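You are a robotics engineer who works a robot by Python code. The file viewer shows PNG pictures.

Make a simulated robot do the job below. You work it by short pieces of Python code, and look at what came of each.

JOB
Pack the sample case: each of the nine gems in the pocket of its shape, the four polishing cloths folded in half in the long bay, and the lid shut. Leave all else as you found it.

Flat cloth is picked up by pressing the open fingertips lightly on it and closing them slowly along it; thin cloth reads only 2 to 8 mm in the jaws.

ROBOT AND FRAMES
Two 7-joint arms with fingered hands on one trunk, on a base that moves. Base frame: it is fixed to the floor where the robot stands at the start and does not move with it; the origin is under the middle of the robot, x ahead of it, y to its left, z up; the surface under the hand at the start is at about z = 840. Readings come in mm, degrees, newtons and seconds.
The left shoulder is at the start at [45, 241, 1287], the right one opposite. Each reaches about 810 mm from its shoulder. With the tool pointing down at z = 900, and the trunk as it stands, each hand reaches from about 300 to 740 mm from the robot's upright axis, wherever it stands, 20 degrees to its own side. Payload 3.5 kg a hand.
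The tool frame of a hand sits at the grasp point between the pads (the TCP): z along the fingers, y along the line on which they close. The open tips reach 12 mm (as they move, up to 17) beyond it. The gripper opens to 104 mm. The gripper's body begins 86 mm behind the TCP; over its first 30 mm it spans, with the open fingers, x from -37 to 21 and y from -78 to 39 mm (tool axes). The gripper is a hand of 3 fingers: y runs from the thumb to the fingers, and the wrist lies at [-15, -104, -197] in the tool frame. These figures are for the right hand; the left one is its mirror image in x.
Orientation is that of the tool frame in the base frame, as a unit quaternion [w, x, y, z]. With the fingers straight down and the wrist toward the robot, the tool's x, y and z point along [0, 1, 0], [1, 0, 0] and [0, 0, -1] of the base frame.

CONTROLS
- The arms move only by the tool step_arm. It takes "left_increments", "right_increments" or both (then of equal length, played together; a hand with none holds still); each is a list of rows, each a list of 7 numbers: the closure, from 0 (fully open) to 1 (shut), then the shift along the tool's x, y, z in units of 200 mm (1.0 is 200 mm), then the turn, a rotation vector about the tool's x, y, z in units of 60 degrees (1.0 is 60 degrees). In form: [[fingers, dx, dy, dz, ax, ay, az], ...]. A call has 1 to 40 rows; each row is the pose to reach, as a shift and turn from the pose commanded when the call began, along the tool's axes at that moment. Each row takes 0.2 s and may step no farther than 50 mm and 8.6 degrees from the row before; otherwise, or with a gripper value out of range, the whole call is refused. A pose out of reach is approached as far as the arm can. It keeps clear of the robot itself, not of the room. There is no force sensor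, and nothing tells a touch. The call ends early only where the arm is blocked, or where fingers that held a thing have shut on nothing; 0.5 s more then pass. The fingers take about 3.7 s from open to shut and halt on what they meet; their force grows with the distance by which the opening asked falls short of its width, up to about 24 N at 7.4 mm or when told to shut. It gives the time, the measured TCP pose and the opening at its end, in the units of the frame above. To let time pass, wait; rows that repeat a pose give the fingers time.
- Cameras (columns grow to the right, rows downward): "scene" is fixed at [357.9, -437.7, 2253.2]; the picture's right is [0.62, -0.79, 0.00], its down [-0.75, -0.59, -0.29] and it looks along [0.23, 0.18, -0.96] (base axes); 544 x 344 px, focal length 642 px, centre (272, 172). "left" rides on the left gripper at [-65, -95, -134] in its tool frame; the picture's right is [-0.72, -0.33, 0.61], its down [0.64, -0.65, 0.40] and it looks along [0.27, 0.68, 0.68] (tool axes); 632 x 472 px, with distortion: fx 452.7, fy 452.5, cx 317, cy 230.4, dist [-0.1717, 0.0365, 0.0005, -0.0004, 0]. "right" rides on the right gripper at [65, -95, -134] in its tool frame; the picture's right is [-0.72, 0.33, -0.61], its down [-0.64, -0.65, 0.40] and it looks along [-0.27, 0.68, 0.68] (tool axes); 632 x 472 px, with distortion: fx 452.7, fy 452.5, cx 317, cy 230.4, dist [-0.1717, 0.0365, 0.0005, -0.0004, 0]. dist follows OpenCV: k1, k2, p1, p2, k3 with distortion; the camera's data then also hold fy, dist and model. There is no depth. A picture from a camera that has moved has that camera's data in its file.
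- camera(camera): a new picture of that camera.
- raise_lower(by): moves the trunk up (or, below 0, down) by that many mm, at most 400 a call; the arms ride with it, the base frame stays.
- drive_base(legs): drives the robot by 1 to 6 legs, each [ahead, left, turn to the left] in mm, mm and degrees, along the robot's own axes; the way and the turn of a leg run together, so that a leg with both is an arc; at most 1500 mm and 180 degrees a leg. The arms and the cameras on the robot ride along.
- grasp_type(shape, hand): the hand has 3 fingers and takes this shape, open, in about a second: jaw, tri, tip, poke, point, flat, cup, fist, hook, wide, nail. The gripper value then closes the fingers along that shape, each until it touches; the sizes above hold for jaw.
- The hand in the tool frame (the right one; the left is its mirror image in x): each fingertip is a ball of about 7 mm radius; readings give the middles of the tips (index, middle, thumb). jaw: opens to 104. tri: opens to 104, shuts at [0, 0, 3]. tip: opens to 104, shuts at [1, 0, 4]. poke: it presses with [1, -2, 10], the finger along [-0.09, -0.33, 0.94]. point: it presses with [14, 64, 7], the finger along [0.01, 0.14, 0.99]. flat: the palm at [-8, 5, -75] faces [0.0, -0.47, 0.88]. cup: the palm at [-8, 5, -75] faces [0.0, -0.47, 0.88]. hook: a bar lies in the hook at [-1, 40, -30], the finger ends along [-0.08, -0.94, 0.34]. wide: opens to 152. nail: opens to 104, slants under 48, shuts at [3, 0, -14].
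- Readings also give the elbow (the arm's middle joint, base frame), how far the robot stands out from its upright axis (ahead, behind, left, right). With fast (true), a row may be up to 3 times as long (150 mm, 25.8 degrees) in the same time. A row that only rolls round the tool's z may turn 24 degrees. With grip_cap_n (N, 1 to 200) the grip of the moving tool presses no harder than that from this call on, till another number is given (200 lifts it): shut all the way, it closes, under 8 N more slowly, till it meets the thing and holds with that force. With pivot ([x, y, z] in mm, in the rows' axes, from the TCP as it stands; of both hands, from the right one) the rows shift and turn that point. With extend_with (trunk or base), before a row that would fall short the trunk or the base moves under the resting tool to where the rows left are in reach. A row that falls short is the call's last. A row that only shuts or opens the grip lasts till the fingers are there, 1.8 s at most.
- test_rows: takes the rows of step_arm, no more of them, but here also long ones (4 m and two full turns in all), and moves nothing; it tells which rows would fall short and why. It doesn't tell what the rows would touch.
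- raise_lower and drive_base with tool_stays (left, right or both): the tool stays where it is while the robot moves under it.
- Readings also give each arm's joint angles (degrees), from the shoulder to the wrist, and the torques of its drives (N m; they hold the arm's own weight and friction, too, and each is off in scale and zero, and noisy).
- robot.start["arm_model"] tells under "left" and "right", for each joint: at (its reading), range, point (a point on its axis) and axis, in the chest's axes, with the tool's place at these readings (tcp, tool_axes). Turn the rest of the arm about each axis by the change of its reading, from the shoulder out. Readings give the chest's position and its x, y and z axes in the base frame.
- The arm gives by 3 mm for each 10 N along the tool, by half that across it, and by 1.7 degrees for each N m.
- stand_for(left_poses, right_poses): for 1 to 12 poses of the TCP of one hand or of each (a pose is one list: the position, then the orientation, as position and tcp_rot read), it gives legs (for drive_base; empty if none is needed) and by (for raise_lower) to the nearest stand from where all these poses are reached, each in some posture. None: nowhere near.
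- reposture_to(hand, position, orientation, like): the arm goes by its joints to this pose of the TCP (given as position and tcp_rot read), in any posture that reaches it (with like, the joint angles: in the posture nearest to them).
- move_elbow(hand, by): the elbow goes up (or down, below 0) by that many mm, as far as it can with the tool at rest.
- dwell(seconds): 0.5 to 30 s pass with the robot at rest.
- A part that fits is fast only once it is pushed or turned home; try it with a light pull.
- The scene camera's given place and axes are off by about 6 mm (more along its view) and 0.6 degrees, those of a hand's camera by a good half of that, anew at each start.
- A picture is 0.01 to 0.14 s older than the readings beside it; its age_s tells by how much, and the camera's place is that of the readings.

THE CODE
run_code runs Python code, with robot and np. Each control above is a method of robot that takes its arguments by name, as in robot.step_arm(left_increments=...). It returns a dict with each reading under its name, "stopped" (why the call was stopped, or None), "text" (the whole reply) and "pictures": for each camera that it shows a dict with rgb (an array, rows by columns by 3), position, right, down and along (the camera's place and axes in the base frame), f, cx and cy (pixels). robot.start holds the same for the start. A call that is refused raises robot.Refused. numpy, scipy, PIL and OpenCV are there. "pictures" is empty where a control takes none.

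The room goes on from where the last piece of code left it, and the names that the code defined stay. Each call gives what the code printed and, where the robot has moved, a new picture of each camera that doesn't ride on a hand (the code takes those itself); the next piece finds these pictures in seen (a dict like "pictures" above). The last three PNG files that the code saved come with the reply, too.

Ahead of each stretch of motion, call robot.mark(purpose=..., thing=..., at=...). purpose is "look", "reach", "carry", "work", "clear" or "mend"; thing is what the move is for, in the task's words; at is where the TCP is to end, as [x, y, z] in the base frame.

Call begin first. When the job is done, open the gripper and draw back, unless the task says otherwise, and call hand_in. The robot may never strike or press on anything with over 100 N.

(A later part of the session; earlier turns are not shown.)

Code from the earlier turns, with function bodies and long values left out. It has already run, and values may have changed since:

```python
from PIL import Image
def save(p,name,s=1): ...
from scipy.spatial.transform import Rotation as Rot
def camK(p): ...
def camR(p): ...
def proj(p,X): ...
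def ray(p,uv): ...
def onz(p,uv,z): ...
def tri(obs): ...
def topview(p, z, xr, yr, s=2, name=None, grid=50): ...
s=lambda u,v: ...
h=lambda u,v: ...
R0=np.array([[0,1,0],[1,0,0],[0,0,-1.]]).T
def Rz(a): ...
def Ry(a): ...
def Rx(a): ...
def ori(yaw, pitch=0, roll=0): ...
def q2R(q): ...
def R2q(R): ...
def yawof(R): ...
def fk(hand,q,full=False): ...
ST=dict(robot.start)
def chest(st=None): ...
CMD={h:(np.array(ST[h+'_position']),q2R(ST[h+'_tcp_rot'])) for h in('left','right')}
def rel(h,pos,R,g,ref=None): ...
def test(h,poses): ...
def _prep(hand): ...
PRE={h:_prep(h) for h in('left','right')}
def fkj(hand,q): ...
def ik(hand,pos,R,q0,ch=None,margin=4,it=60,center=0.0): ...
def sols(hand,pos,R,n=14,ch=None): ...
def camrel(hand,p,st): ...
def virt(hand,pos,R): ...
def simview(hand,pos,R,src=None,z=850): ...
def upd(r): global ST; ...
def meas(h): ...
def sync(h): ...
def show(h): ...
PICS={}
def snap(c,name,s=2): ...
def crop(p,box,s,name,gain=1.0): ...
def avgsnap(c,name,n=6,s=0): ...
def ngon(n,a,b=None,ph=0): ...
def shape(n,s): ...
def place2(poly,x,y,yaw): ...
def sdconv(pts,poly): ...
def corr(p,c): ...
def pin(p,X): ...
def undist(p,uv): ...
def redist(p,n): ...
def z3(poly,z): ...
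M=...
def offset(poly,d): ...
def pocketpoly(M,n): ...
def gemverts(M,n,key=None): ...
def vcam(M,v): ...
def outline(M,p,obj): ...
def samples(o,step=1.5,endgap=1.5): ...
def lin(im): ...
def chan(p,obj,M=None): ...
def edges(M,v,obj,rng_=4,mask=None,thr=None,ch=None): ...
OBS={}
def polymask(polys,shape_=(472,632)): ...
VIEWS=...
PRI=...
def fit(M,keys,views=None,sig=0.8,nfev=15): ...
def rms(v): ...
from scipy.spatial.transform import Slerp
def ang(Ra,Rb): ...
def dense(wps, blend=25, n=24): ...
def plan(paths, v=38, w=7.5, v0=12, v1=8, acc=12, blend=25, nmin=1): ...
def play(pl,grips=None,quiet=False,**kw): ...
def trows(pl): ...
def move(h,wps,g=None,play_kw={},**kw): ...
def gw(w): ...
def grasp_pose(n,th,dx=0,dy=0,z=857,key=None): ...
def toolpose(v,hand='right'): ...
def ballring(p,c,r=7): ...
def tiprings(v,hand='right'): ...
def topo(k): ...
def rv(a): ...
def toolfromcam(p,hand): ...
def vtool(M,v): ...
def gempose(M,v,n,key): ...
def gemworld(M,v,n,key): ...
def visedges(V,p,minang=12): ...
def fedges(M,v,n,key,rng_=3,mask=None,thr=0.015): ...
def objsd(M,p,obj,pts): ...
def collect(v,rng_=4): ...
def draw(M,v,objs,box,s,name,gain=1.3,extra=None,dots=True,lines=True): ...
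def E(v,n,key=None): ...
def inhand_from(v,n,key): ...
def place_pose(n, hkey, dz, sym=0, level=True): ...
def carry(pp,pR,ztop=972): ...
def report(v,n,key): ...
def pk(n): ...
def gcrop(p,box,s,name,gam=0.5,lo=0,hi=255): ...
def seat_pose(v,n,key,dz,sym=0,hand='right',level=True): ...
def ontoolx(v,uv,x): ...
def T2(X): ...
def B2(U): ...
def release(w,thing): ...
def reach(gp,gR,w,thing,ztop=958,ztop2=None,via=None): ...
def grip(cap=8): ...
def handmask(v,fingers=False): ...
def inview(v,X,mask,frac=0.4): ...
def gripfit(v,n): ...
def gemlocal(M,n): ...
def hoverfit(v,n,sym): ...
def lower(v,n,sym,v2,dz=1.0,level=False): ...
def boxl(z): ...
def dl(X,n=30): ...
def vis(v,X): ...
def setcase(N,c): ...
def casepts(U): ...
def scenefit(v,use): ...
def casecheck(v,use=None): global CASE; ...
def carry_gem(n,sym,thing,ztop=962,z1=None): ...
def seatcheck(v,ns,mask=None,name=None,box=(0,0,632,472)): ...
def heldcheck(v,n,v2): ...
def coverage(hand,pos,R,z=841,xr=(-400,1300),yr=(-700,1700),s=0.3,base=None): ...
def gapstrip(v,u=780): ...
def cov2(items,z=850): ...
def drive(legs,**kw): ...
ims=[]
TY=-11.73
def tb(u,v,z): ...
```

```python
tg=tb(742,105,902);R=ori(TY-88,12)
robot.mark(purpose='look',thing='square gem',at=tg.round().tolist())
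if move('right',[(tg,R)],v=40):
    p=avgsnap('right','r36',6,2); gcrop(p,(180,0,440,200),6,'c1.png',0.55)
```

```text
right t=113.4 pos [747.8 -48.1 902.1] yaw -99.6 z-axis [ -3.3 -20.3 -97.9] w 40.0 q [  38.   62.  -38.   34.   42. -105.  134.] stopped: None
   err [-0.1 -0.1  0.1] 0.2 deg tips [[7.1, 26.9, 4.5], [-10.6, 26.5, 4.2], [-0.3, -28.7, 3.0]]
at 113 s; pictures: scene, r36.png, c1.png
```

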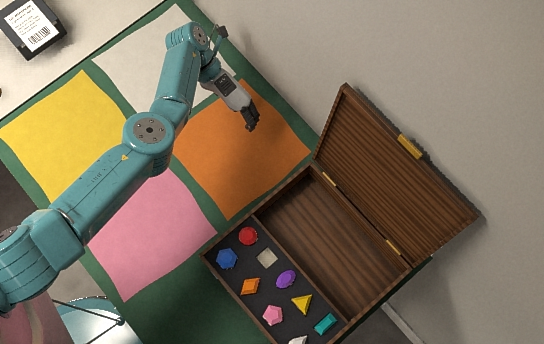

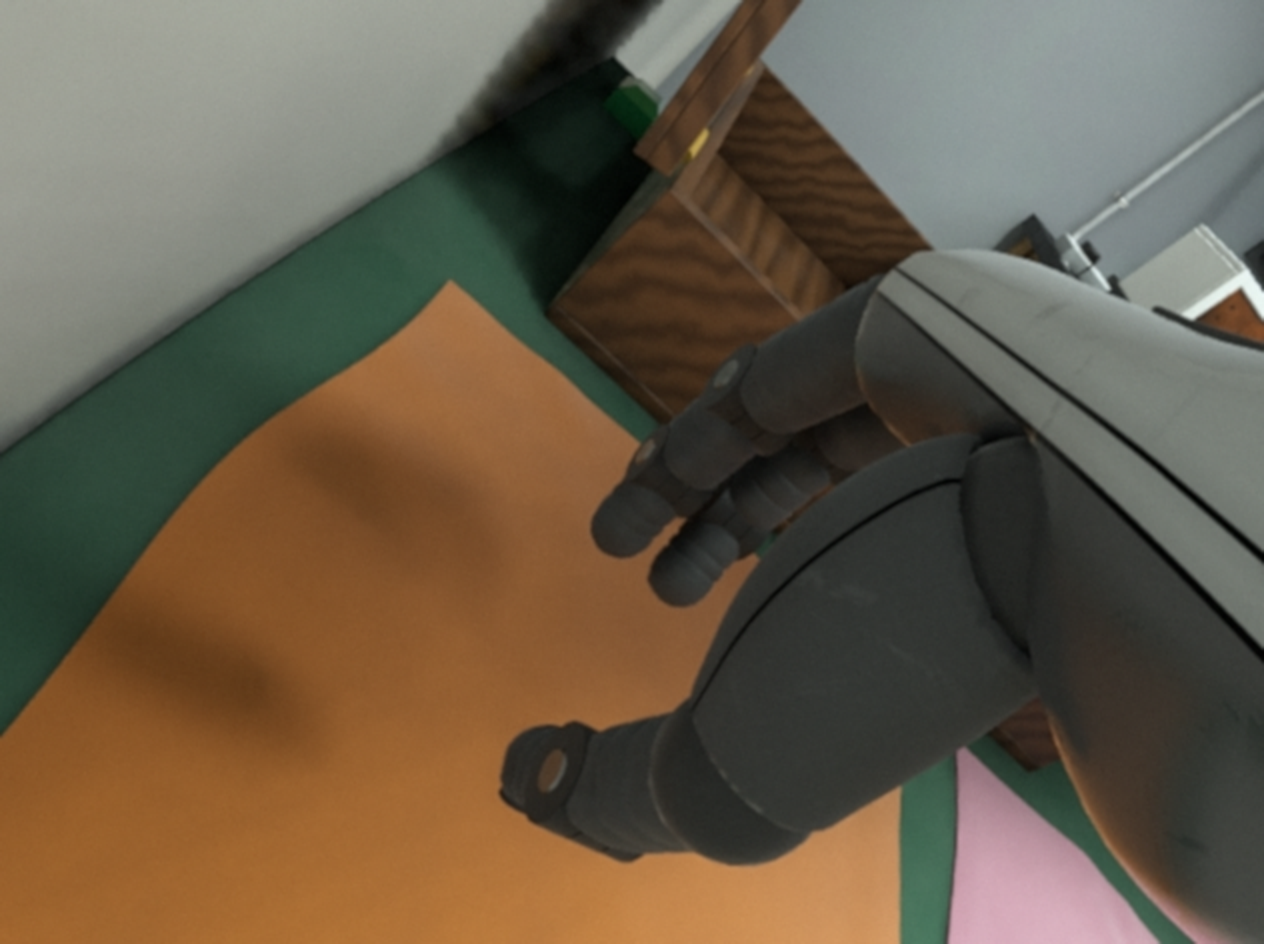

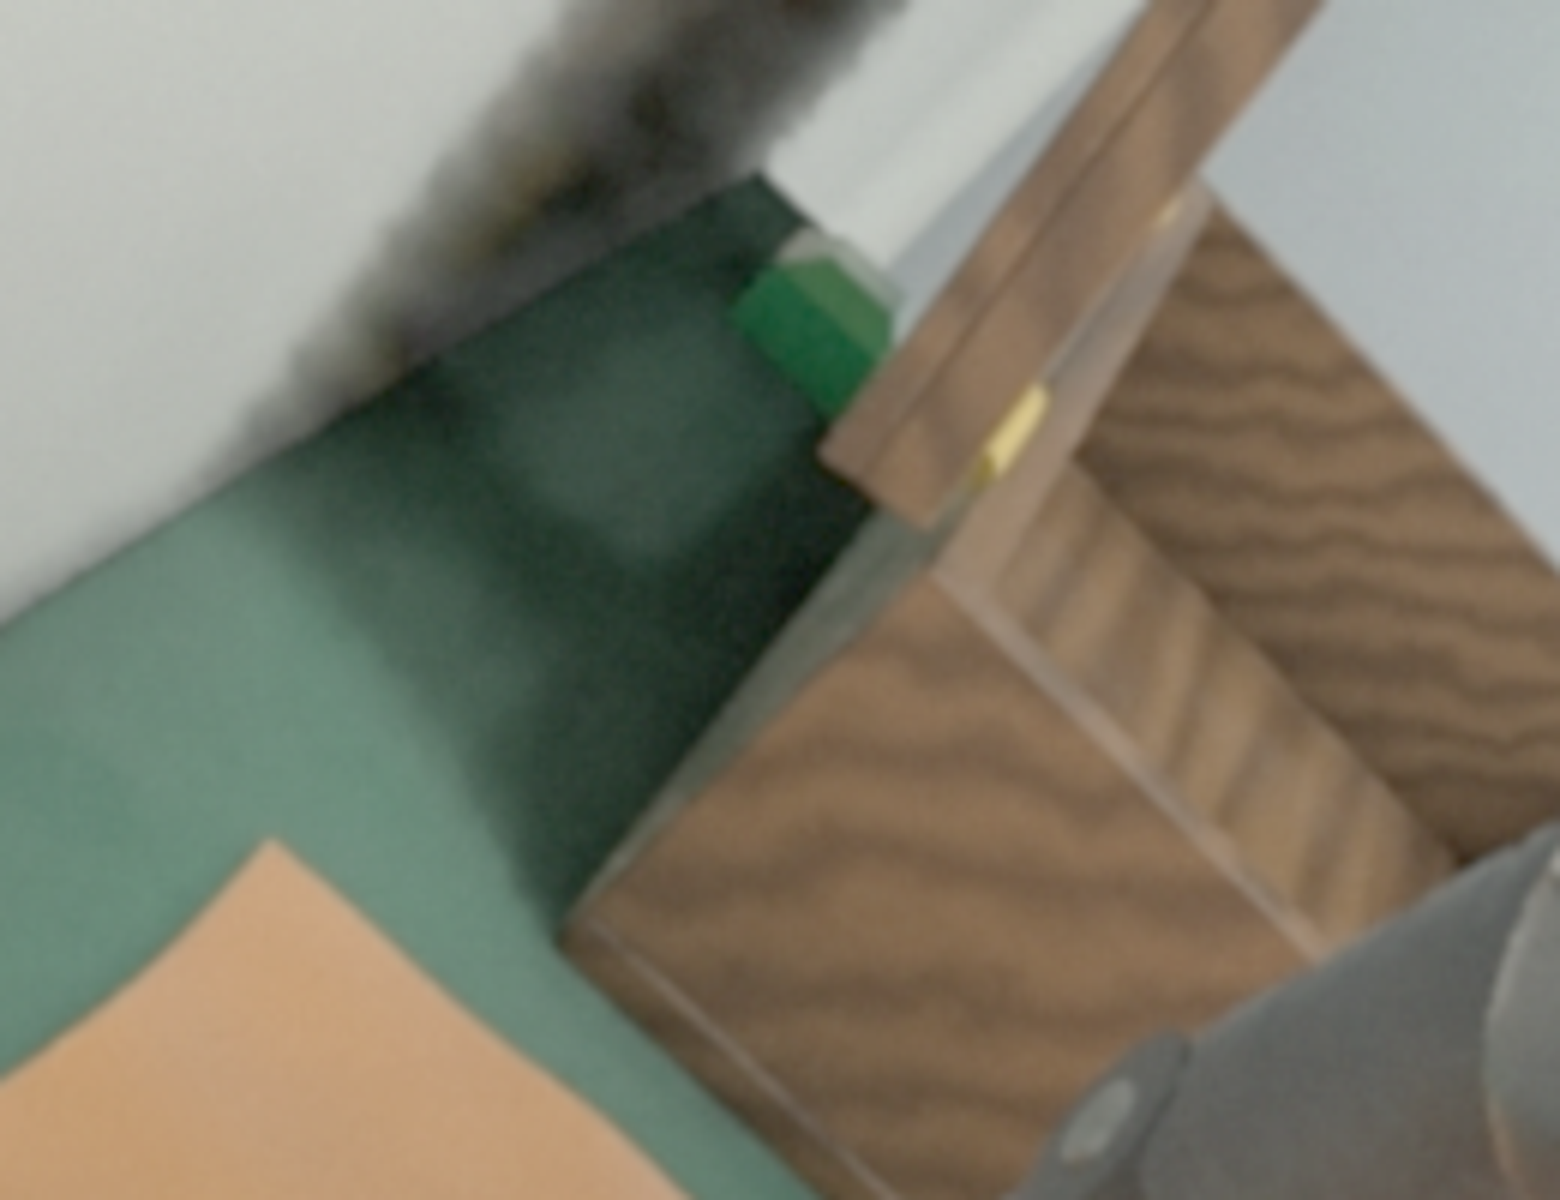

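```python
np.set_printoptions(precision=1)
TT=lambda X:np.atleast_2d(X)@Rz(TY)
v='r36'; M['v_r36']=np.zeros(6); p=vcam(M,v)
c6=lambda x,y:np.array([180+(x+.5)/6-.5,(y+.5)/6-.5])
print('case rear-left foot',TT(onz(p,[c6(558,945)],840)),'table far right corner',TT(onz(p,[c6(760,172)],840)),'wall foot',TT(onz(p,[c6(0,632),c6(400,375)],840)))
print('gem near-bottom corner',TT(onz(p,[c6(728,320),c6(828,415)],840)))
def onv(p,uv,v0):
    d=TT(ray(p,uv)); o=TT(p['position'])[0]; return o+d*((v0-o[1])/d[:,1])[:,None]
print('lid section at v=-77',onv(p,[c6(817,455),c6(925,530),c6(1150,0),c6(1325,0),c6(932,570),c6(985,470)],-76).round(1).tolist())
s3_=lambda u,v_:np.array([(u+.5)/3-.5,(v_+.5)/3-.5])
ps=vcam(M,'s8')
print('lid top left corners',onv(ps,[s3_(1038,247),s3_(1022,262)],-76)); 
print('leg foot',TT(onz(vcam(M,'r19'),[h(180,403),h(218,415)],0)))
print('bench corner',TT(tri([(vcam(M,'r30'),h(541,835)),(vcam(M,'l5'),h(768,444))])[0]),'bench foot',TT(onz(vcam(M,'l5'),[h(1118,720),h(1157,706)],0)),'bin',TT(onz(vcam(M,'l5'),[h(915,730)],0)))
print('table near right corner',TT(onz(vcam(M,'r13'),[h(195,286)],840)),'near left',TT(onz(vcam(M,'l2'),[h(935,866)],840)))
M['g_square']=np.r_[tb(812,-325,0)[:2],TY]
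VIEWS[v]=([E(v,'square')],polymask([[(318,76),(333,52),(400,0),(400,100)]]))
best=[]
for u0 in (806,812,818):
  for v0 in (-300,-320,-340):
    for y0 in (-20,0,20):
        M['g_square']=np.r_[tb(u0,v0,0)[:2],TY+y0]
        for rg in (4,2.5,2): collect(v,rg); fit(M,['g_square'],[v],nfev=8)
        r_=rms(v)['esquare']; best.append((r_[1],r_[0],TT(np.r_[M['g_square'][:2],0])[0,:2],M['g_square'][2]-TY,M['g_square'].copy()))
best.sort(key=lambda b:b[0]/b[1]); print([b[:4] for b in best[:6]]); M['g_square']=best[0][4]; collect(v,2)
draw(M,v,VIEWS[v][0],(280,15,360,95),12,'c1.png',2.2);
```

```text
case rear-left foot [[783.1 -75.7 840. ]] table far right corner [[ 854.4 -398.7  840. ]] wall foot [[ 855.8  -40.5  840. ]
 [ 856.5 -172.1  840. ]]
gem near-bottom corner [[ 832.1 -305.2  840. ]
 [ 805.  -307.2  840. ]]
lid section at v=-77 [[802.2, -76.0, 910.3], [787.4, -76.0, 913.1], [810.8, -76.0, 972.0], [798.0, -76.0, 985.0], [783.6, -76.0, 910.3], [787.5, -76.0, 923.2]]
lid top left corners [[ 837.6  -76.  1235.7]
 [ 825.6  -76.  1232.3]]
leg foot [[297.8 434.6   0. ]
 [344.  437.3   0. ]]
bench corner [[ 109.8 -888.8  883.3]] bench foot [[  71.1 -922.2    0. ]
 [  10.6 -920.2    0. ]] bin [[  390.2 -1029.      0. ]]
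table near right corner [[ 257.9 -405.1  840. ]] near left [[259.7 490.2 840. ]]
[(0.38, 37, array([ 818.2, -322.8]), np.float64(4.65453967797791)), (0.37, 36, array([ 818.2, -322.9]), np.float64(4.692761920116057)), (0.37, 36, array([ 818.2, -322.9]), np.float64(4.691083355022049)), (0.39, 37, array([ 818.2, -322.8]), np.float64(4.656810867008025)), (0.1, 9, array([ 818.4, -303.9]), np.float64(-0.6397063045748546)), (0.1, 9, array([ 818.4, -304. ]), np.float64(-0.7762657926990659))]
at 113 s; pictures: c1.png
```

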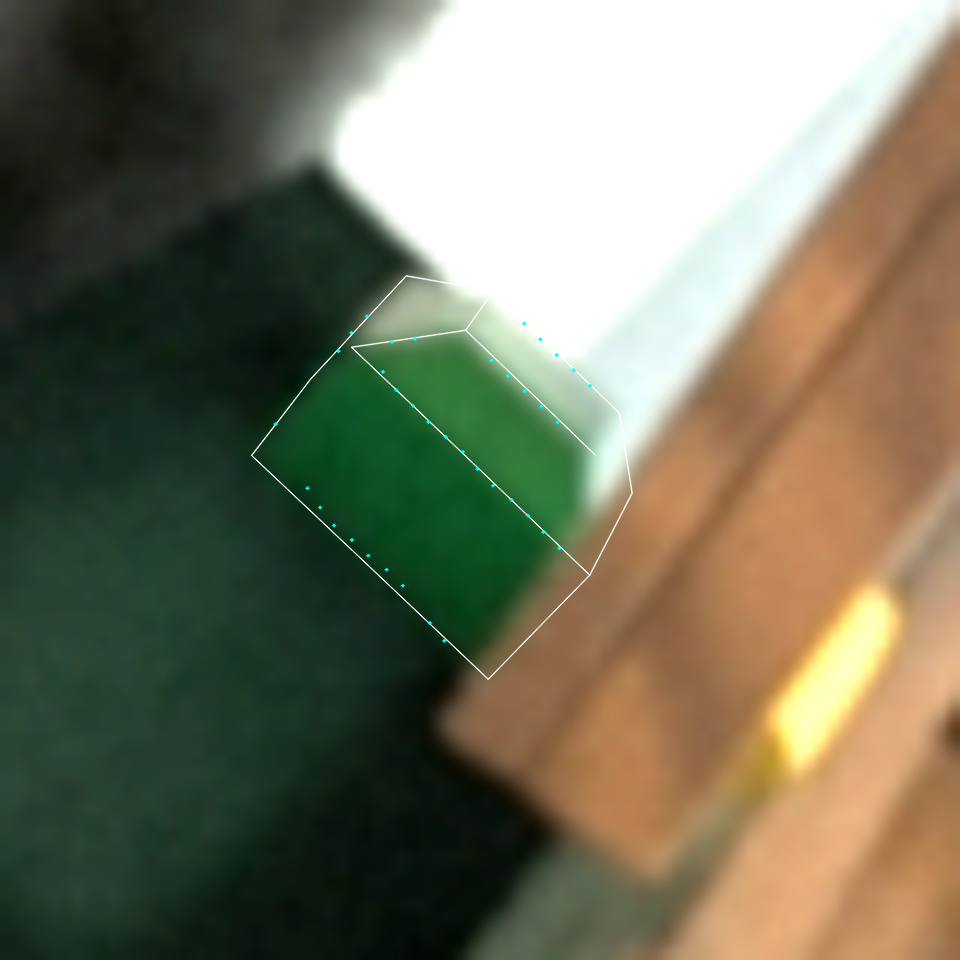

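```python
def chest_at(u,v,hd,dz=0):
    H=Rz(TY+hd); return tb(u,v,0)+H@np.array([24,0,1288.5+dz]),H@Ry(4.06)
def tori(yaw,pitch=0,roll=0): return ori(TY+yaw,pitch,roll)
print('roll check: wrist of yaw90 roll-12',TT(tori(90,0,-12)@[-15,-104,-197]))
def follow(hand,wps,q0,ch,n=4,center=3):
    q=np.array(q0,float); worst=0; mar=1e9; rg=PRE[hand][7]; out=[]
    for (a,Ra),(b,Rb) in zip(wps[:-1],wps[1:]):
        sl=Slerp([0,1],Rot.from_matrix([Ra,Rb]))
        for t in np.linspace(0,1,n+1)[1:]:
            q,e=ik(hand,a+(b-a)*t,sl(t).as_matrix(),q,ch,it=24,center=center); worst=max(worst,e); mar=min(mar,(q-rg[:,0]).min(),(rg[:,1]-q).min())
        out.append((q.round(),TT(ch[1]@fkj(hand,q)[3][3]+ch[0])[0].round()))
    return worst,mar,out
D=110
Rg=tori(93,3,-12)
wps=[(tb(464,-235,1000),tori(0)),(tb(464,-235,914),tori(0)),(tb(464-D,-235,914),tori(0)),(tb(464-D,-235,970),tori(0)),(tb(560,-520,990),tori(60)),(tb(790,-500,930),Rg),(tb(815,-324,900),Rg),(tb(815,-324,857),Rg),(tb(800,-500,920),Rg),(tb(520,-480,990),Rg),(tb(566-D,-174,970),Rg),(tb(566-D,-174,914),Rg)]
for (u,v_,hd) in ((110,-580,82),(110,-580,60),(100,-560,50),(90,-520,60),(120,-600,45),(120,-600,35)):
    ch=chest_at(u,v_,hd); q0,e=ik('right',*wps[0],[60,55,-85,110,40,-90,120],ch,center=5)
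    w,m,o=follow('right',wps,q0,ch); print((u,v_,hd),'err %.1f margin %.0f'%(w,m),'q pull',o[1][0],'q pick',o[6][0],'elbow',o[6][1])
```

```text
roll check: wrist of yaw90 roll-12 [[ -26.3 -104.   195.8]]
(110, -580, 82) err 88.9 margin 4 q pull [  76.   28. -104.  110.   60. -111.  168.] q pick [  52.   85. -101.   66.   14.   18.   62.] elbow [ 655. -576. 1248.]
(110, -580, 60) err 116.2 margin 4 q pull [  78.    2. -106.   88.   56. -107.  151.] q pick [ 53.  49. -61.  44. 108. -35. -68.] elbow [ 610. -620. 1156.]
(100, -560, 50) err 240.5 margin 4 q pull [  76.   -5. -104.   84.   51. -106.  143.] q pick [ 65.  25. -52.  10. 104. -45. -90.] elbow [ 559. -554. 1164.]
(90, -520, 60) err 77.8 margin 4 q pull [  77.   11. -107.  105.   55. -110.  158.] q pick [ 48.  57. -60.  46. 118. -36. -76.] elbow [ 597. -600. 1163.]
(120, -600, 45) err 228.5 margin 4 q pull [  68.  -19.  -96.   63.   38. -106.  128.] q pick [ 71.   8. -55.   6. 108. -42. -97.] elbow [ 534. -549. 1185.]
(120, -600, 35) err 271.1 margin 4 q pull [  49.  -19.  -76.   63.    7. -111.  112.] q pick [  74.  -10.  -48.    6.  110.  -44. -111.] elbow [ 483. -549. 1207.]
at 113 s; pictures: none, as the robot has not moved
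```

```python
def follow(hand,wps,q0,ch,n=4,center=3):
    q=np.array(q0,float); rg=PRE[hand][7]; out=[]
    for (a,Ra),(b,Rb) in zip(wps[:-1],wps[1:]):
        sl=Slerp([0,1],Rot.from_matrix([Ra,Rb])); worst=0; mar=1e9
        for t in np.linspace(0,1,n+1)[1:]:
            q,e=ik(hand,a+(b-a)*t,sl(t).as_matrix(),q,ch,it=30,center=center); worst=max(worst,e); mar=min(mar,(q-rg[:,0]).min(),(rg[:,1]-q).min())
        out.append((round(worst),round(mar),q.round().astype(int).tolist(),TT(ch[1]@fkj(hand,q)[3][3]+ch[0])[0].round().tolist()))
    return out
wps=[(tb(464,-235,980),tori(0)),(tb(464,-235,914),tori(0)),(tb(464-D,-235,914),tori(0)),(tb(464-D,-235,960),tori(0)),(tb(560,-300,970),tori(50)),(tb(670,-480,950),tori(80,0,-8)),(tb(800,-480,920),Rg),(tb(815,-324,890),Rg),(tb(815,-324,857),Rg),(tb(800,-480,920),Rg),(tb(670,-480,950),Rg),(tb(560,-300,965),Rg),(tb(566-D,-174,960),Rg),(tb(566-D,-174,914),Rg)]
for (u,v_,hd) in ((90,-540,75),(80,-520,60),(100,-560,65)):
    ch=chest_at(u,v_,hd); q0,e=ik('right',*wps[0],[60,55,-85,110,40,-90,120],ch,center=5)
    print((u,v_,hd),e); [print('   ',o) for o in follow('right',wps,q0,ch)]
```

```text
(90, -540, 75) 0.0007515117155937922
    (0, 8, [76, 45, -104, 116, 48, -105, 152], [577.0, -398.0, 1208.0])
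    (1, 4, [77, 26, -107, 114, 58, -111, 168], [506.0, -328.0, 1196.0])
    (7, 4, [85, 27, -107, 118, 67, -111, 168], [513.0, -321.0, 1237.0])
    (0, 5, [81, 90, -107, 136, 28, -65, 91], [631.0, -616.0, 1273.0])
    (0, 7, [56, 122, -105, 121, 18, -3, 55], [565.0, -739.0, 1366.0])
    (0, 28, [48, 105, -103, 80, 20, 29, 48], [612.0, -676.0, 1319.0])
    (0, 46, [38, 84, -73, 65, -25, 23, 91], [631.0, -598.0, 1243.0])
    (0, 57, [33, 79, -69, 59, -20, 24, 84], [627.0, -586.0, 1217.0])
    (0, 42, [15, 105, -82, 80, 42, 34, 33], [621.0, -643.0, 1336.0])
    (0, 26, [35, 120, -97, 118, 72, 18, -6], [583.0, -695.0, 1393.0])
    (0, 9, [-33, 130, -22, 133, 155, 37, -53], [599.0, -493.0, 1418.0])
    (40, 4, [-54, 143, 5, 124, 160, 39, -42], [564.0, -393.0, 1391.0])
    (39, 4, [-62, 143, 9, 119, 160, 40, -43], [566.0, -380.0, 1360.0])
(80, -520, 60) 0.08953396616263375
    (0, 12, [79, 29, -106, 106, 48, -102, 143], [549.0, -433.0, 1208.0])
    (0, 5, [77, 13, -106, 105, 54, -110, 157], [487.0, -376.0, 1190.0])
    (0, 5, [89, 12, -110, 110, 65, -107, 161], [490.0, -361.0, 1248.0])
    (0, 13, [87, 70, -109, 127, 33, -63, 85], [611.0, -630.0, 1263.0])
    (0, 16, [57, 105, -91, 116, 73, -16, -1], [550.0, -785.0, 1316.0])
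    (0, 10, [61, 88, -93, 73, 154, -31, -96], [586.0, -726.0, 1265.0])
    (0, 19, [54, 60, -67, 49, 119, -37, -73], [596.0, -606.0, 1185.0])
    (0, 38, [46, 53, -48, 40, 109, -42, -79], [580.0, -587.0, 1151.0])
    (0, 27, [-12, 84, -12, 73, 137, -35, -86], [577.0, -738.0, 1241.0])
    (0, 6, [43, 105, -82, 113, 127, -8, -66], [554.0, -777.0, 1330.0])
    (0, 4, [-47, 143, -1, 124, 157, 30, -50], [571.0, -515.0, 1415.0])
    (58, 4, [-62, 143, 24, 116, 160, 27, -53], [578.0, -483.0, 1364.0])
    (74, 4, [-62, 143, 21, 116, 160, 25, -53], [579.0, -484.0, 1363.0])
(100, -560, 65) 0.08829643908640908
    (0, 12, [80, 27, -107, 102, 51, -101, 146], [554.0, -425.0, 1212.0])
    (0, 6, [78, 11, -106, 99, 56, -109, 157], [486.0, -375.0, 1194.0])
    (0, 6, [89, 10, -110, 104, 68, -106, 161], [488.0, -362.0, 1251.0])
    (0, 14, [88, 69, -109, 127, 33, -67, 91], [639.0, -616.0, 1263.0])
    (0, 14, [59, 107, -94, 121, 50, -18, 24], [584.0, -793.0, 1321.0])
    (0, 12, [73, 94, -107, 81, 152, -24, -92], [613.0, -746.0, 1277.0])
    (0, 17, [56, 67, -76, 58, 122, -29, -66], [628.0, -628.0, 1203.0])
    (0, 44, [43, 60, -55, 51, 113, -33, -69], [613.0, -618.0, 1164.0])
    (0, 4, [39, 94, -76, 81, 160, -23, -97], [615.0, -741.0, 1284.0])
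    (0, 13, [24, 109, -70, 118, 115, 4, -47], [596.0, -760.0, 1361.0])
    (5, 4, [-47, 143, -1, 125, 160, 33, -49], [589.0, -512.0, 1414.0])
    (64, 4, [-62, 143, 23, 114, 160, 27, -50], [593.0, -480.0, 1363.0])
    (80, 4, [-62, 143, 21, 114, 160, 25, -49], [594.0, -481.0, 1363.0])
at 113 s; pictures: none, as the robot has not moved
```

```python
def basepose():
    b=ST['robot x, y, heading']; return np.r_[TT([b[0],b[1],0])[0,:2],(b[2]-TY+180)%360-180]
def legs_to(pts):
    cur=basepose(); out=[]
    for g in pts:
        g=np.array(g,float); dth=g[2]-cur[2]; th=np.radians(dth); k=np.sinc(th/2/np.pi)
        d=Rz(-(cur[2]+dth/2))[:2,:2]@(g[:2]-cur[:2])/k; out.append([float(d[0]),float(d[1]),float(dth)]); cur=g
    return out
def before_drive(goal,pos_t,R):
    # pose to hold now so that after the drive the hand is at pos_t (base frame)
    b=basepose(); Dm=Rz(b[2]-goal[2]); return tb(b[0],b[1],0)+Dm@(pos_t-tb(goal[0],goal[1],0)),Dm@R
goal=(88,-540,58)
pp,pR=before_drive(goal,tb(464,-235,1000),tori(0)); print(TT(pp),yawof(pR)-TY,basepose())
robot.mark(purpose='reach',thing='sample case',at=tb(464,-235,914).round().tolist())
p0,Rc=CMD['right']
ok=move('right',[(p0+tb(-60,40,70),tori(-75,10)),(pp,pR)],g=gw(24),blend=50,v=45)
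if ok and not ok['stopped']:
    lg=legs_to([(12,-380,66),goal]); print(lg)
    drive(lg); print(basepose(),TT(CMD['right'][0]))
    avgsnap('right','r37',3,2); avgsnap('scene','s9',4)
```

```text
[[ 219.   431.6 1000. ]] 24.029999999999973 [-0.2 -0.  82. ]
right t=117.7 pos [ 300.6  376.3 1000.6] yaw 12.5 z-axis [   0.3   -0.3 -100. ] w 23.7 q [  96.   24. -110.  108.   64. -102.  144.] stopped: None
   err [-1.6 -1.8  0.6] 0.3 deg tips [[6.0, 19.3, 3.7], [-10.8, 18.8, 4.0], [0.0, -20.3, 3.7]]
[[-363.09225896173115, -116.73999108652241, -16.029999999999973], [-105.67759846830224, -142.33505956648344, -8.0]]
base [-23.5, -543.7, 46.0] stands out [500.0, 240.0, 510.0, 400.0] stopped None
left t=121.7 pos [  37.3  -61.1 1259.8] yaw 104.4 z-axis [ -3.7  13.2 -99.1] w 103.7 q [ 150.   45. -120.  127.   92. -107.  124.] stopped: None
right t=121.7 pos [ 406.9 -323.7 1000.4] yaw -11.9 z-axis [  -0.1    0.2 -100. ] w 23.7 q [  96.   24. -110.  108.   64. -101.  144.] stopped: None
[  87.5 -537.1   57.7] [[ 464.2 -234.2 1000.4]]
at 122 s; pictures: scene, r37.png
```

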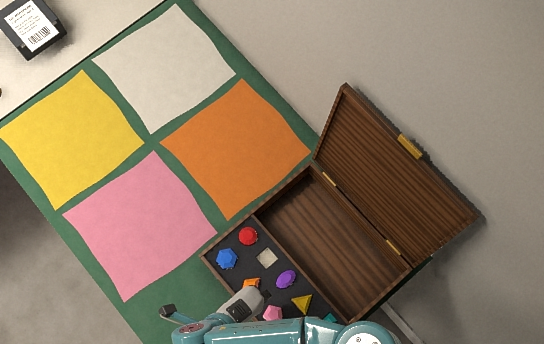

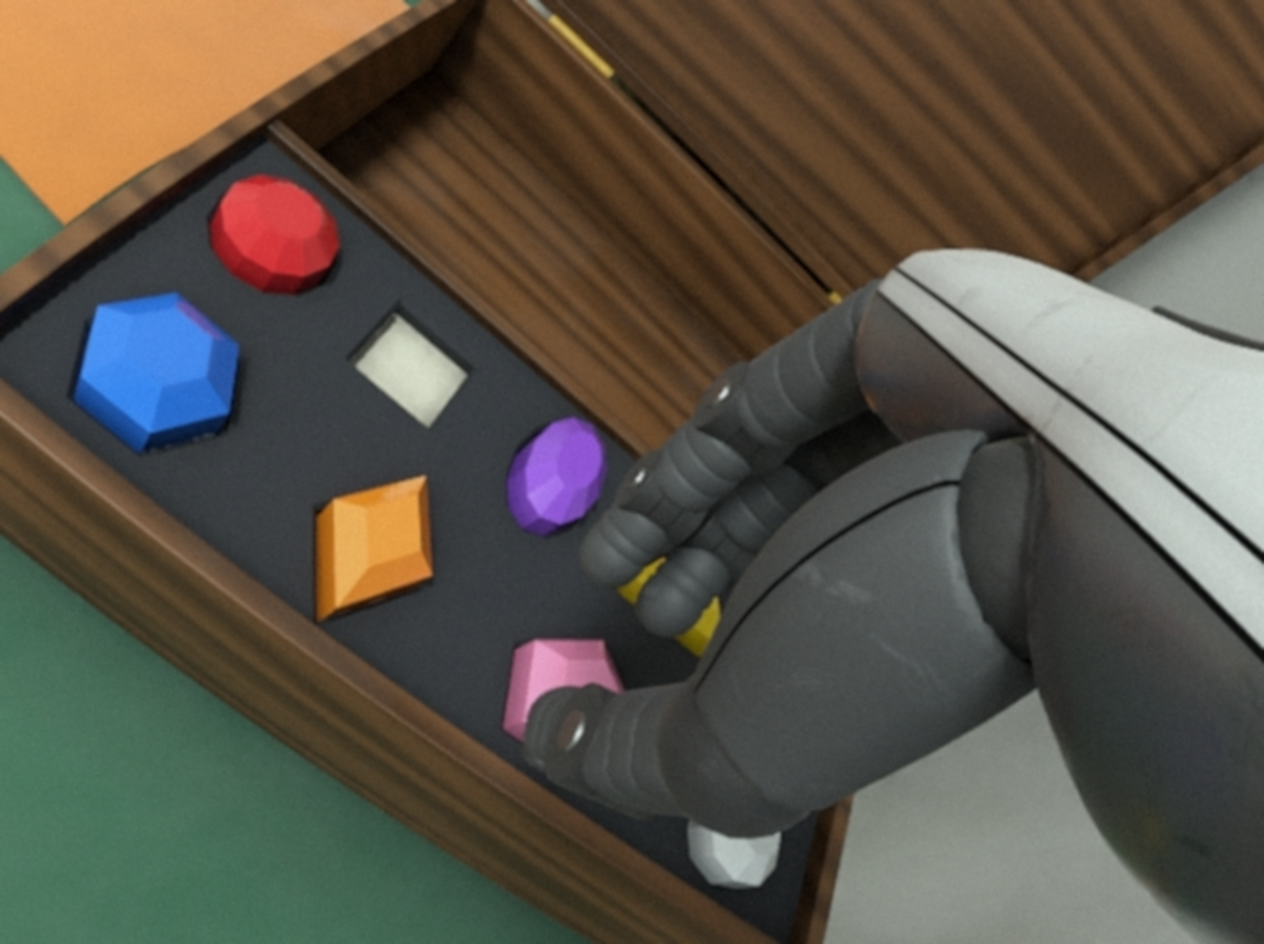

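```python
np.set_printoptions(precision=2)
def viewfit(v,gems,pockets=(),mask=None,loose=3.0,rgs=(6,3,2)):
    M['v_'+v]=np.zeros(6); PRI['v_'+v]=(np.zeros(6),np.array([loose]*3+[.15]*3))
    for k in gems: M['q_'+k]=np.r_[M['p_'+k],M['pyaw'][0]]
    for rg in rgs:
        for k in gems:
            q=fedges(M,v,k,'q_'+k,rg,mask); OBS[v,E(v,k,'q_'+k)]=q[q[:,2]>=len(shape(k,M['s_'+k]))]
        for k in pockets: OBS[v,('p',k)]=edges(M,v,('p',k),max(rg,2.5),mask)
        fit(M,['v_'+v],[v])
    p=vcam(M,v); print('view shift (table axes)',TT(p['position']-corr(PICS[v],M['cr' if v[0]=='r' else 'cl'])['position']),M['v_'+v][3:],rms(v))
def gempose(M,v,n,key):
    g=M[key]
    if key[0]=='g': return np.array([g[0],g[1],M['zt'][0]]),Rz(g[2])
    if key[0]=='q': return np.array([g[0],g[1],M['pz'][0]-M['pz'][1]+0.8]),Rz(g[2])
    if key[0]=='f': return g[:3],rv([g[3],g[4],0])@Rz(g[5])
    tp,tR=vtool(M,v); return tp+tR@g[:3],tR@R0.T@rv([g[3],g[4],0])@Rz(g[5])
v='r37'; M['v_r37']=np.zeros(6); mk=handmask(v,True)
viewfit(v,['round','hex','rhomb','oval'],['square'],mk)
seatcheck(v,['round','hex','rhomb','oval'],mk)
fw=[(casepts(np.c_[np.full(30,u),np.linspace(-85,-385,30),np.full(30,z)]),c) for u,z,c in ((460.2,912,(0,255,0)),(468,912,(255,255,0)),(460.2,840,(0,255,255)))]
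draw(M,v,[E(v,k,'q_'+k) for k in ('round','hex','rhomb','oval','pent')]+[('p','square')],(0,60,440,472),3,'c1.png',1.5,[(np.r_[X,X[::-1]],c) for X,c in fw],dots=False)
print(TT(casepts([[464,-235,912]])))
```

```text
view shift (table axes) [[-1.67 -0.79 -3.14]] [-0.48 -0.38 -0.09] {'eround': (102, 1.25), 'ehex': (175, 0.48), 'erhomb': (138, 0.63), 'eoval': (68, 0.85), 'psquare': (99, 0.18)}
round 102 dxy [-1.43 -0.2 ] above floor 0.6 tilt [0.26 0.77] dyaw -0.6
hex 174 dxy [0.37 0.18] above floor 0.3 tilt [-0.07  0.13] dyaw 0.3
rhomb 138 dxy [ 0.06 -0.45] above floor 0.4 tilt [-0.42 -0.45] dyaw 0.5
oval 65 dxy [-1.1   0.72] above floor 0.9 tilt [0.9  0.22] dyaw -0.6
[[ 467.11 -235.62  912.  ]]
at 122 s; pictures: c1.png
```

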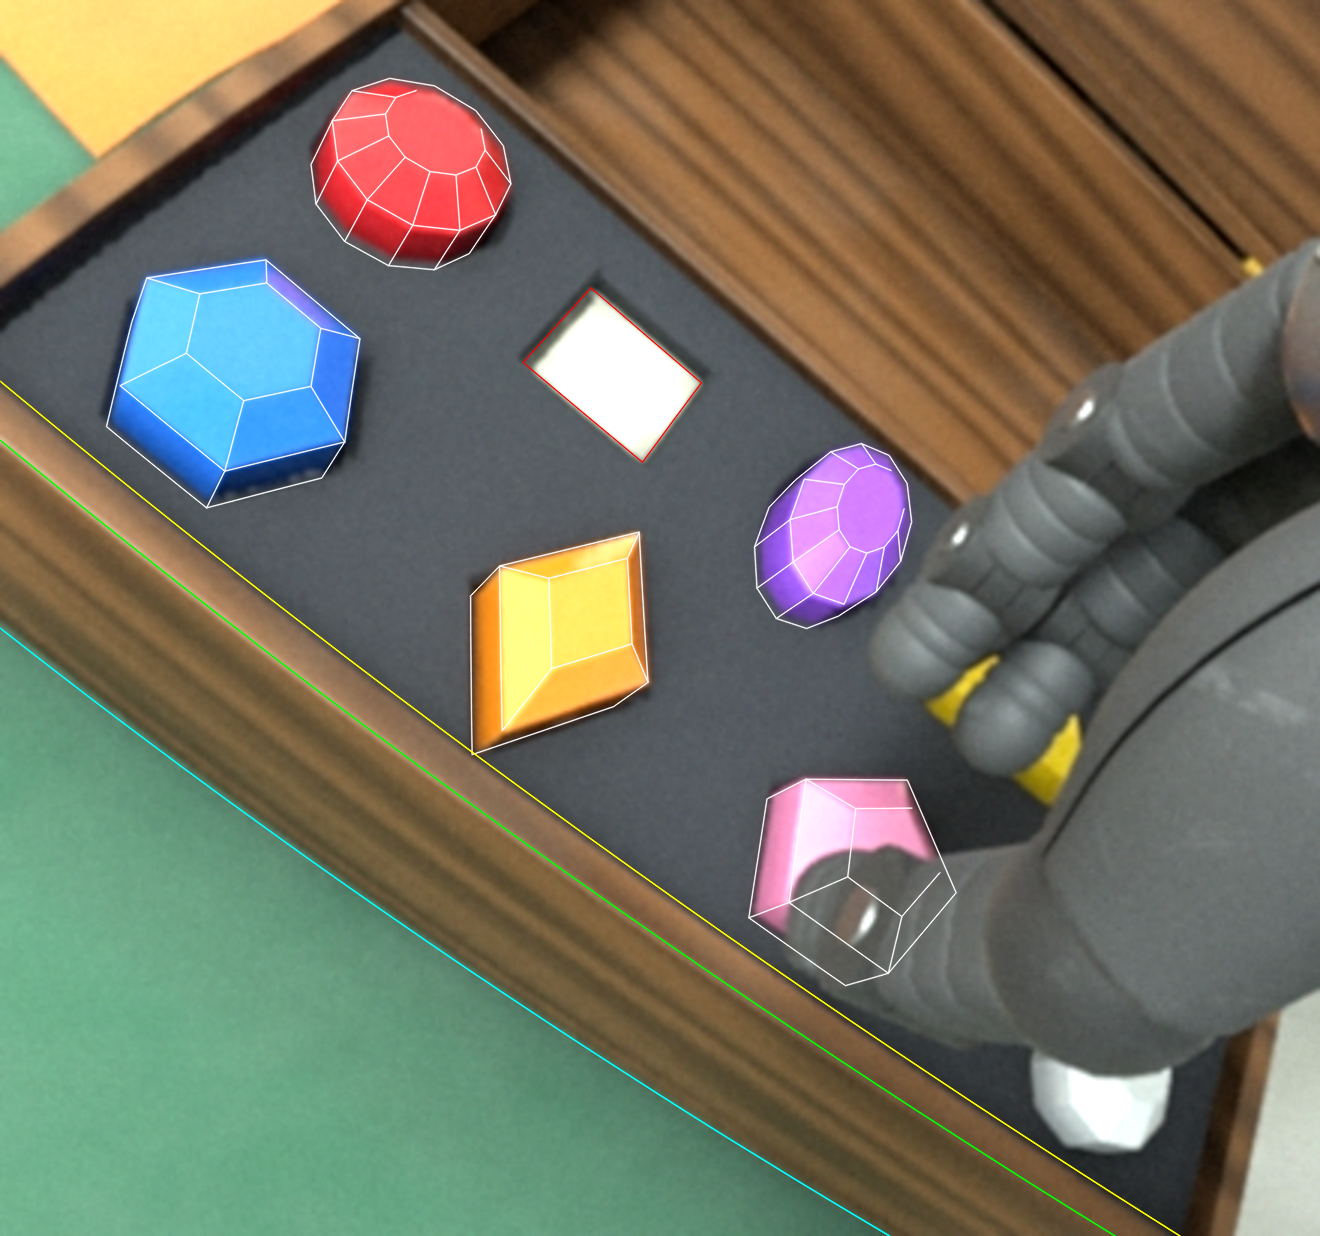

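```python
np.set_printoptions(precision=1)
D=110
w1=[(tb(467,-233,913),tori(0)),(tb(467-D,-233,913),tori(0)),(tb(467-D,-233,960),tori(0)),(tb(560,-300,970),tori(50)),(tb(670,-480,950),tori(80,0,-8)),(tb(800,-480,920),Rg),(tb(815,-324,890),Rg),(tb(815,-324,857),Rg)]
print(test('right',w1))
print(test('right',w1[:2]))
```

```text
every row is in reach
right fingertips at the last pose, as now bent (base frame): [[731.0, -462.0, 853.0], [747.0, -465.0, 856.0], [731.0, -502.0, 853.0]]
every row is in reach
right fingertips at the last pose, as now bent (base frame): [[323.0, -298.0, 909.0], [319.0, -315.0, 909.0], [283.0, -296.0, 910.0]]
at 122 s; pictures: scene
```

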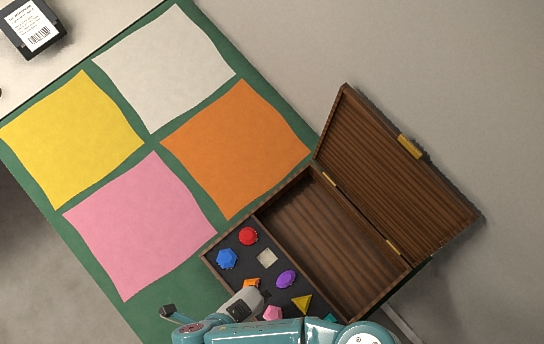

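```python
robot.mark(purpose='reach',thing='sample case',at=tb(467,-233,913).round().tolist())
move('right',[(tb(467,-233,945),tori(0)),(tb(467,-233,913),tori(0))],v=28,v1=6)
grip(15)
avgsnap('right','r38',2,2)
robot.mark(purpose='work',thing='sample case',at=tb(467-D,-233,913).round().tolist())
move('right',[(tb(432,-233,913),tori(0))],v=10,v0=4,v1=6,acc=3)
avgsnap('right','r39',2,2); avgsnap('scene','s10',4,3)
```

```text
right t=123.0 pos [ 410.2 -323.5  914.8] yaw -11.9 z-axis [   0.3    0.3 -100. ] w 23.7 q [  87.   20. -116.  100.   56.  -94.  146.] stopped: None
   err [ 0.3 -0.4  1.8] 0.3 deg tips [[6.0, 19.3, 3.7], [-10.8, 18.8, 4.0], [0.0, -20.3, 3.7]]
right t=124.9 pos [ 411.  -323.6  914.7] yaw -11.9 z-axis [   0.3    0.3 -100. ] w 1.9 q [  87.   21. -116.  100.   56.  -94.  146.] stopped: None
   err [ 1.1 -0.5  1.7] 0.3 deg tips [[5.8, 7.2, 4.4], [-10.0, 8.7, 4.6], [0.0, -10.2, 3.2]]
right t=126.4 pos [ 388.5 -319.   917.3] yaw -12.5 z-axis [   2.1   -0.4 -100. ] w 2.2 q [  86.   17. -114.  100.   56.  -98.  149.] stopped: None
   err [12.9 -3.   4.3] 1.4 deg tips [[7.1, 14.6, 5.6], [-9.9, 15.4, 7.4], [0.4, 2.6, -1.3]]
at 126 s; pictures: scene, r38.png, r39.png, s10.png
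```

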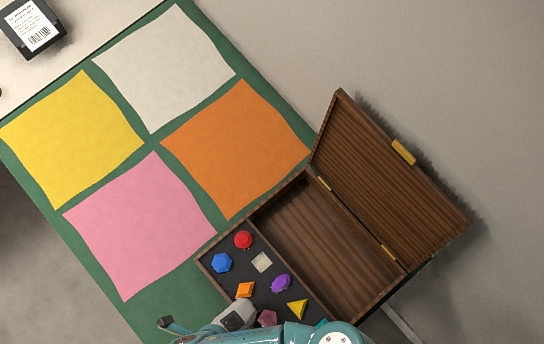

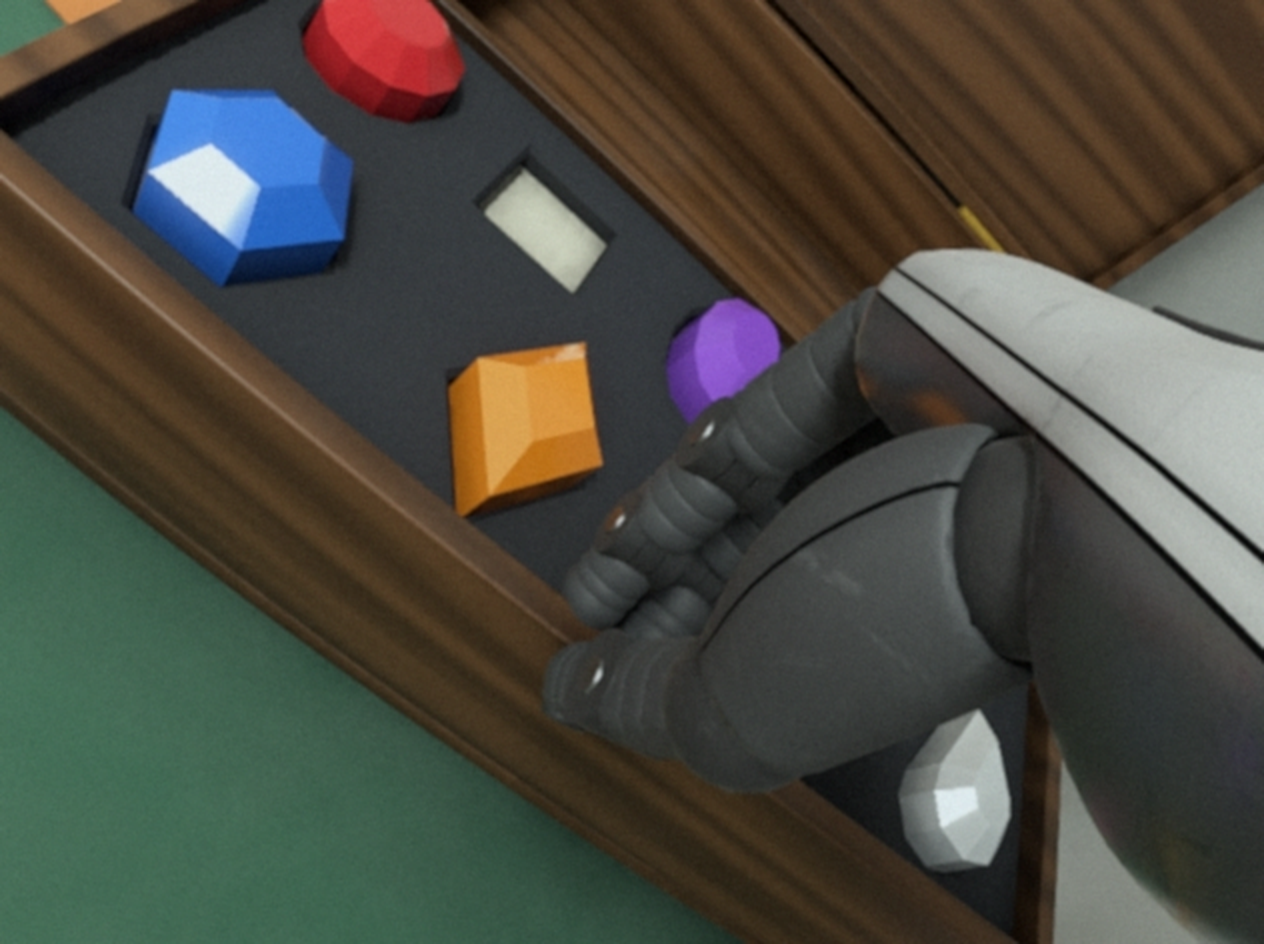

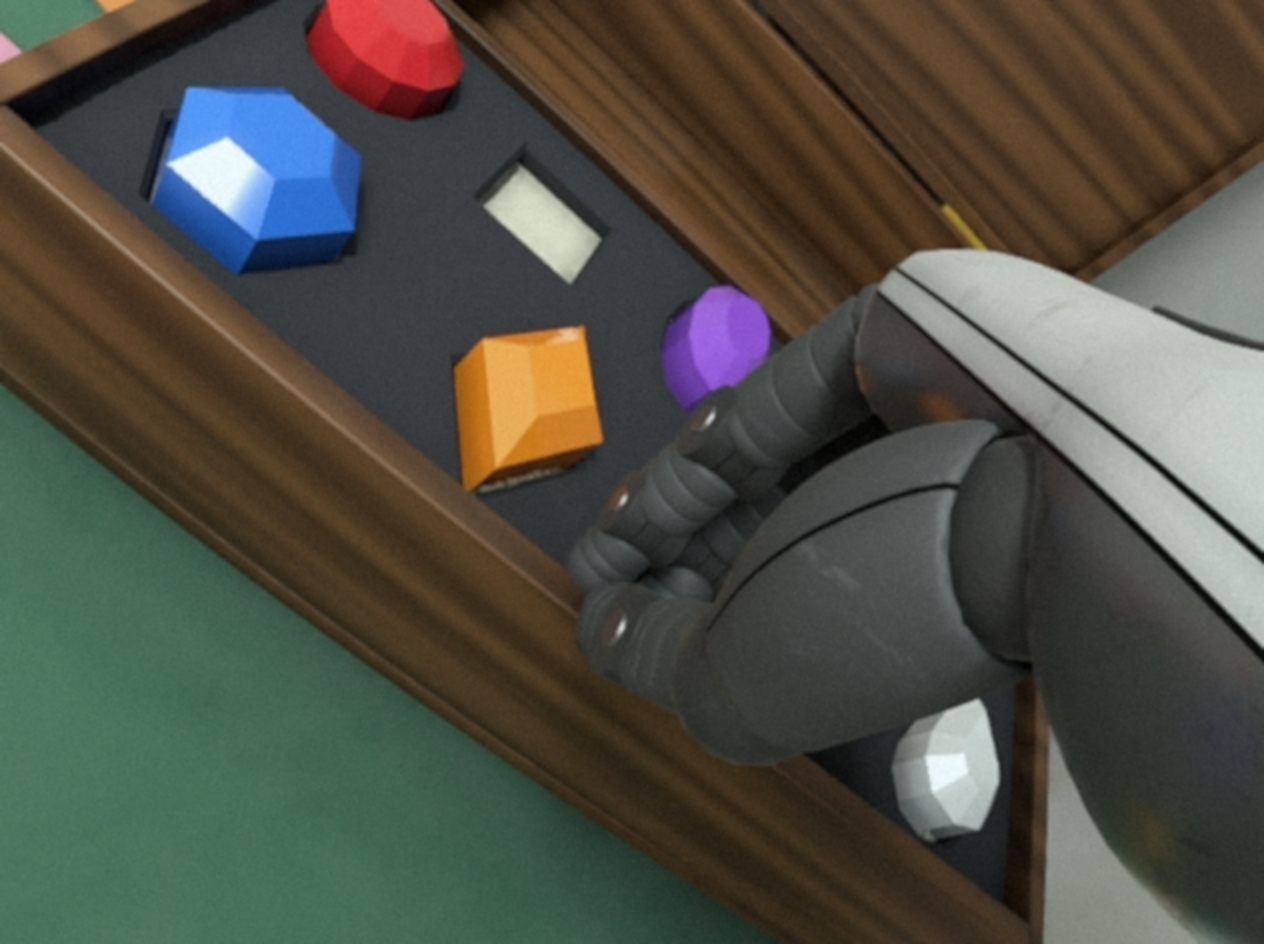

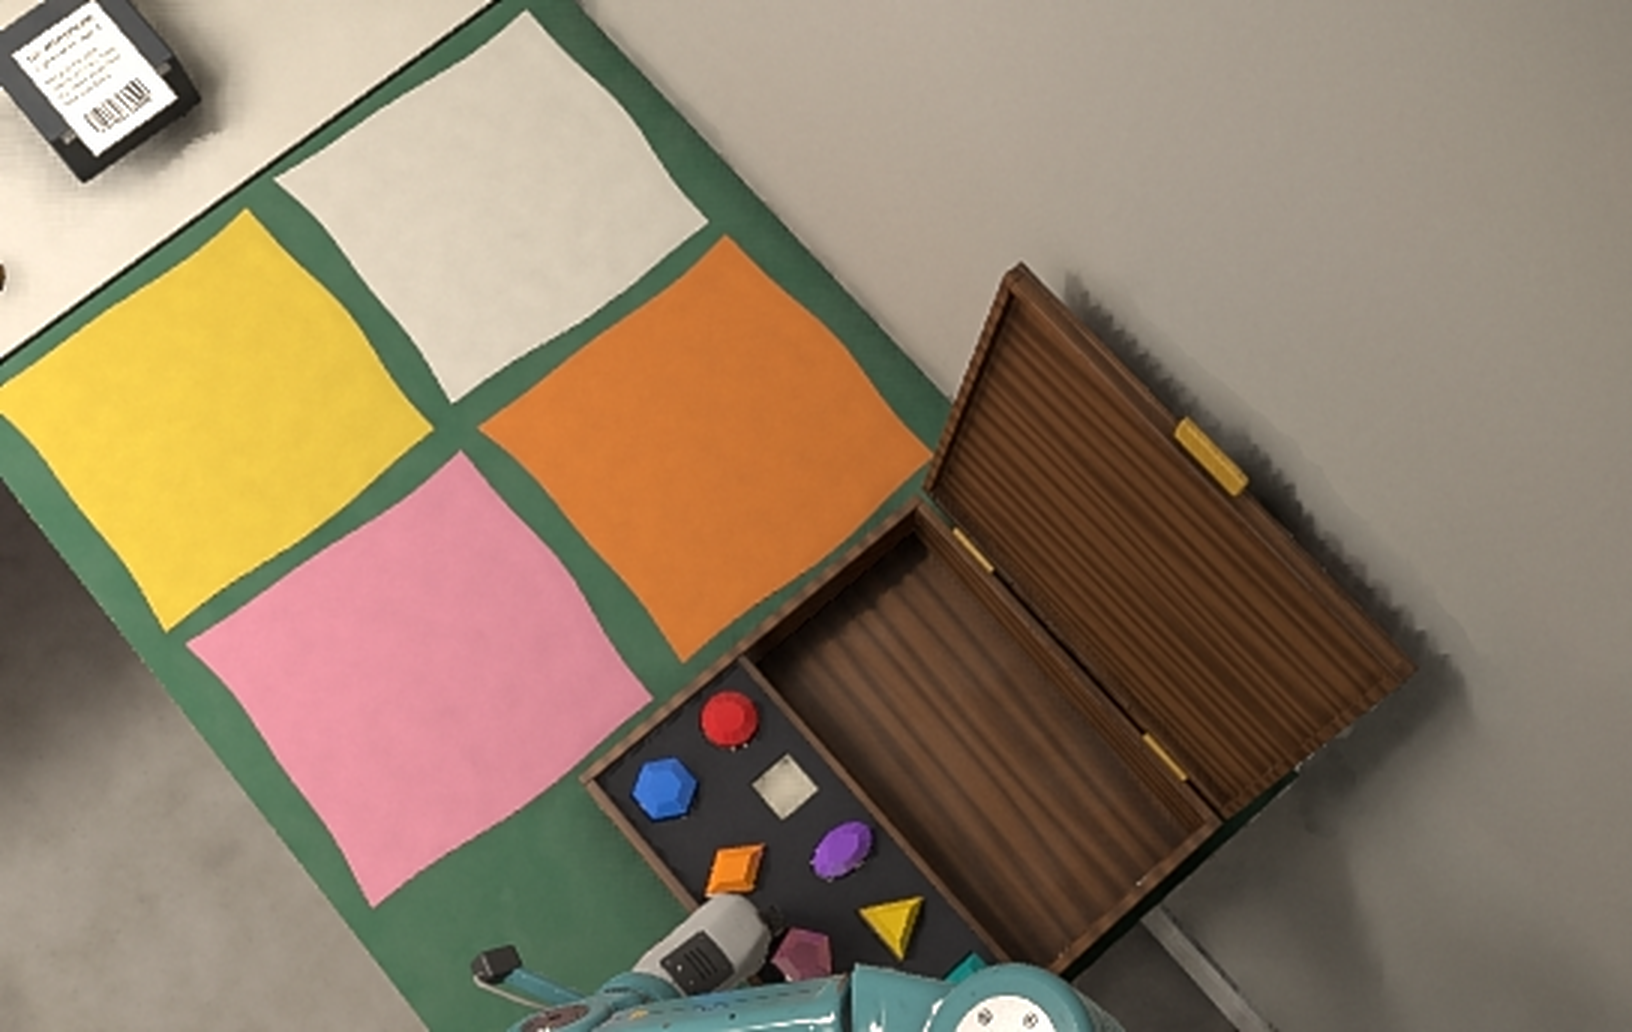

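```python
def force(hand,st0,st1):
    q=np.array(st1[hand+'_joint angles']); a,b,J,_=fkj(hand,q); cp,cR=chest(st1)
    Jv=J[:3]*180/np.pi/1000; dt=np.array(st1[hand+'_joint torques'])-np.array(st0[hand+'_joint torques'])
    F=np.linalg.lstsq(Jv.T,dt,rcond=None)[0]; return TT(cR@F)[0],dt,Jv.T@F
for a,b in (('r37','r38'),('r37','r39'),('r38','r39')): print(a,b,force('right',PICS[a]['st'],PICS[b]['st']))
print(ST['chest position'],PICS['r38']['st']['chest position'],ST['robot x, y, heading'])
print(PICS['r38']['st']['right_joint torques'],ST['right_joint torques'])
```

```text
r37 r38 (array([-2. , -0.8, -3.7]), array([-2.1, -0.6, -0.9,  1. ,  0.4,  0.7, -0.1]), array([-2.2, -0.7, -0.7,  0.8,  0.6,  0.5, -0.1]))
r37 r39 (array([-23.4,  -1.5,  -6.9]), array([-7.9, -9.7,  2.4,  7.4,  2.4,  4.4, -0.3]), array([-7.8, -9.8,  2.5,  7. ,  3. ,  4.4, -0.4]))
r38 r39 (array([-21.4,  -0.4,  -3.3]), array([-5.8, -9.1,  3.2,  6.4,  2. ,  3.7, -0.1]), array([-5.6, -9.2,  3.2,  6.3,  2.3,  3.9, -0.3]))
[-2.7, -525.9, 1288.6] [-4.6, -525.2, 1288.6] [-23.3, -544.0, 46.0]
[10.49, 0.53, 4.73, 1.82, 0.2, 0.5, 0.11] [4.72, -8.61, 7.96, 8.26, 2.17, 4.2, -0.04]
at 126 s; pictures: none, as the robot has not moved
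```

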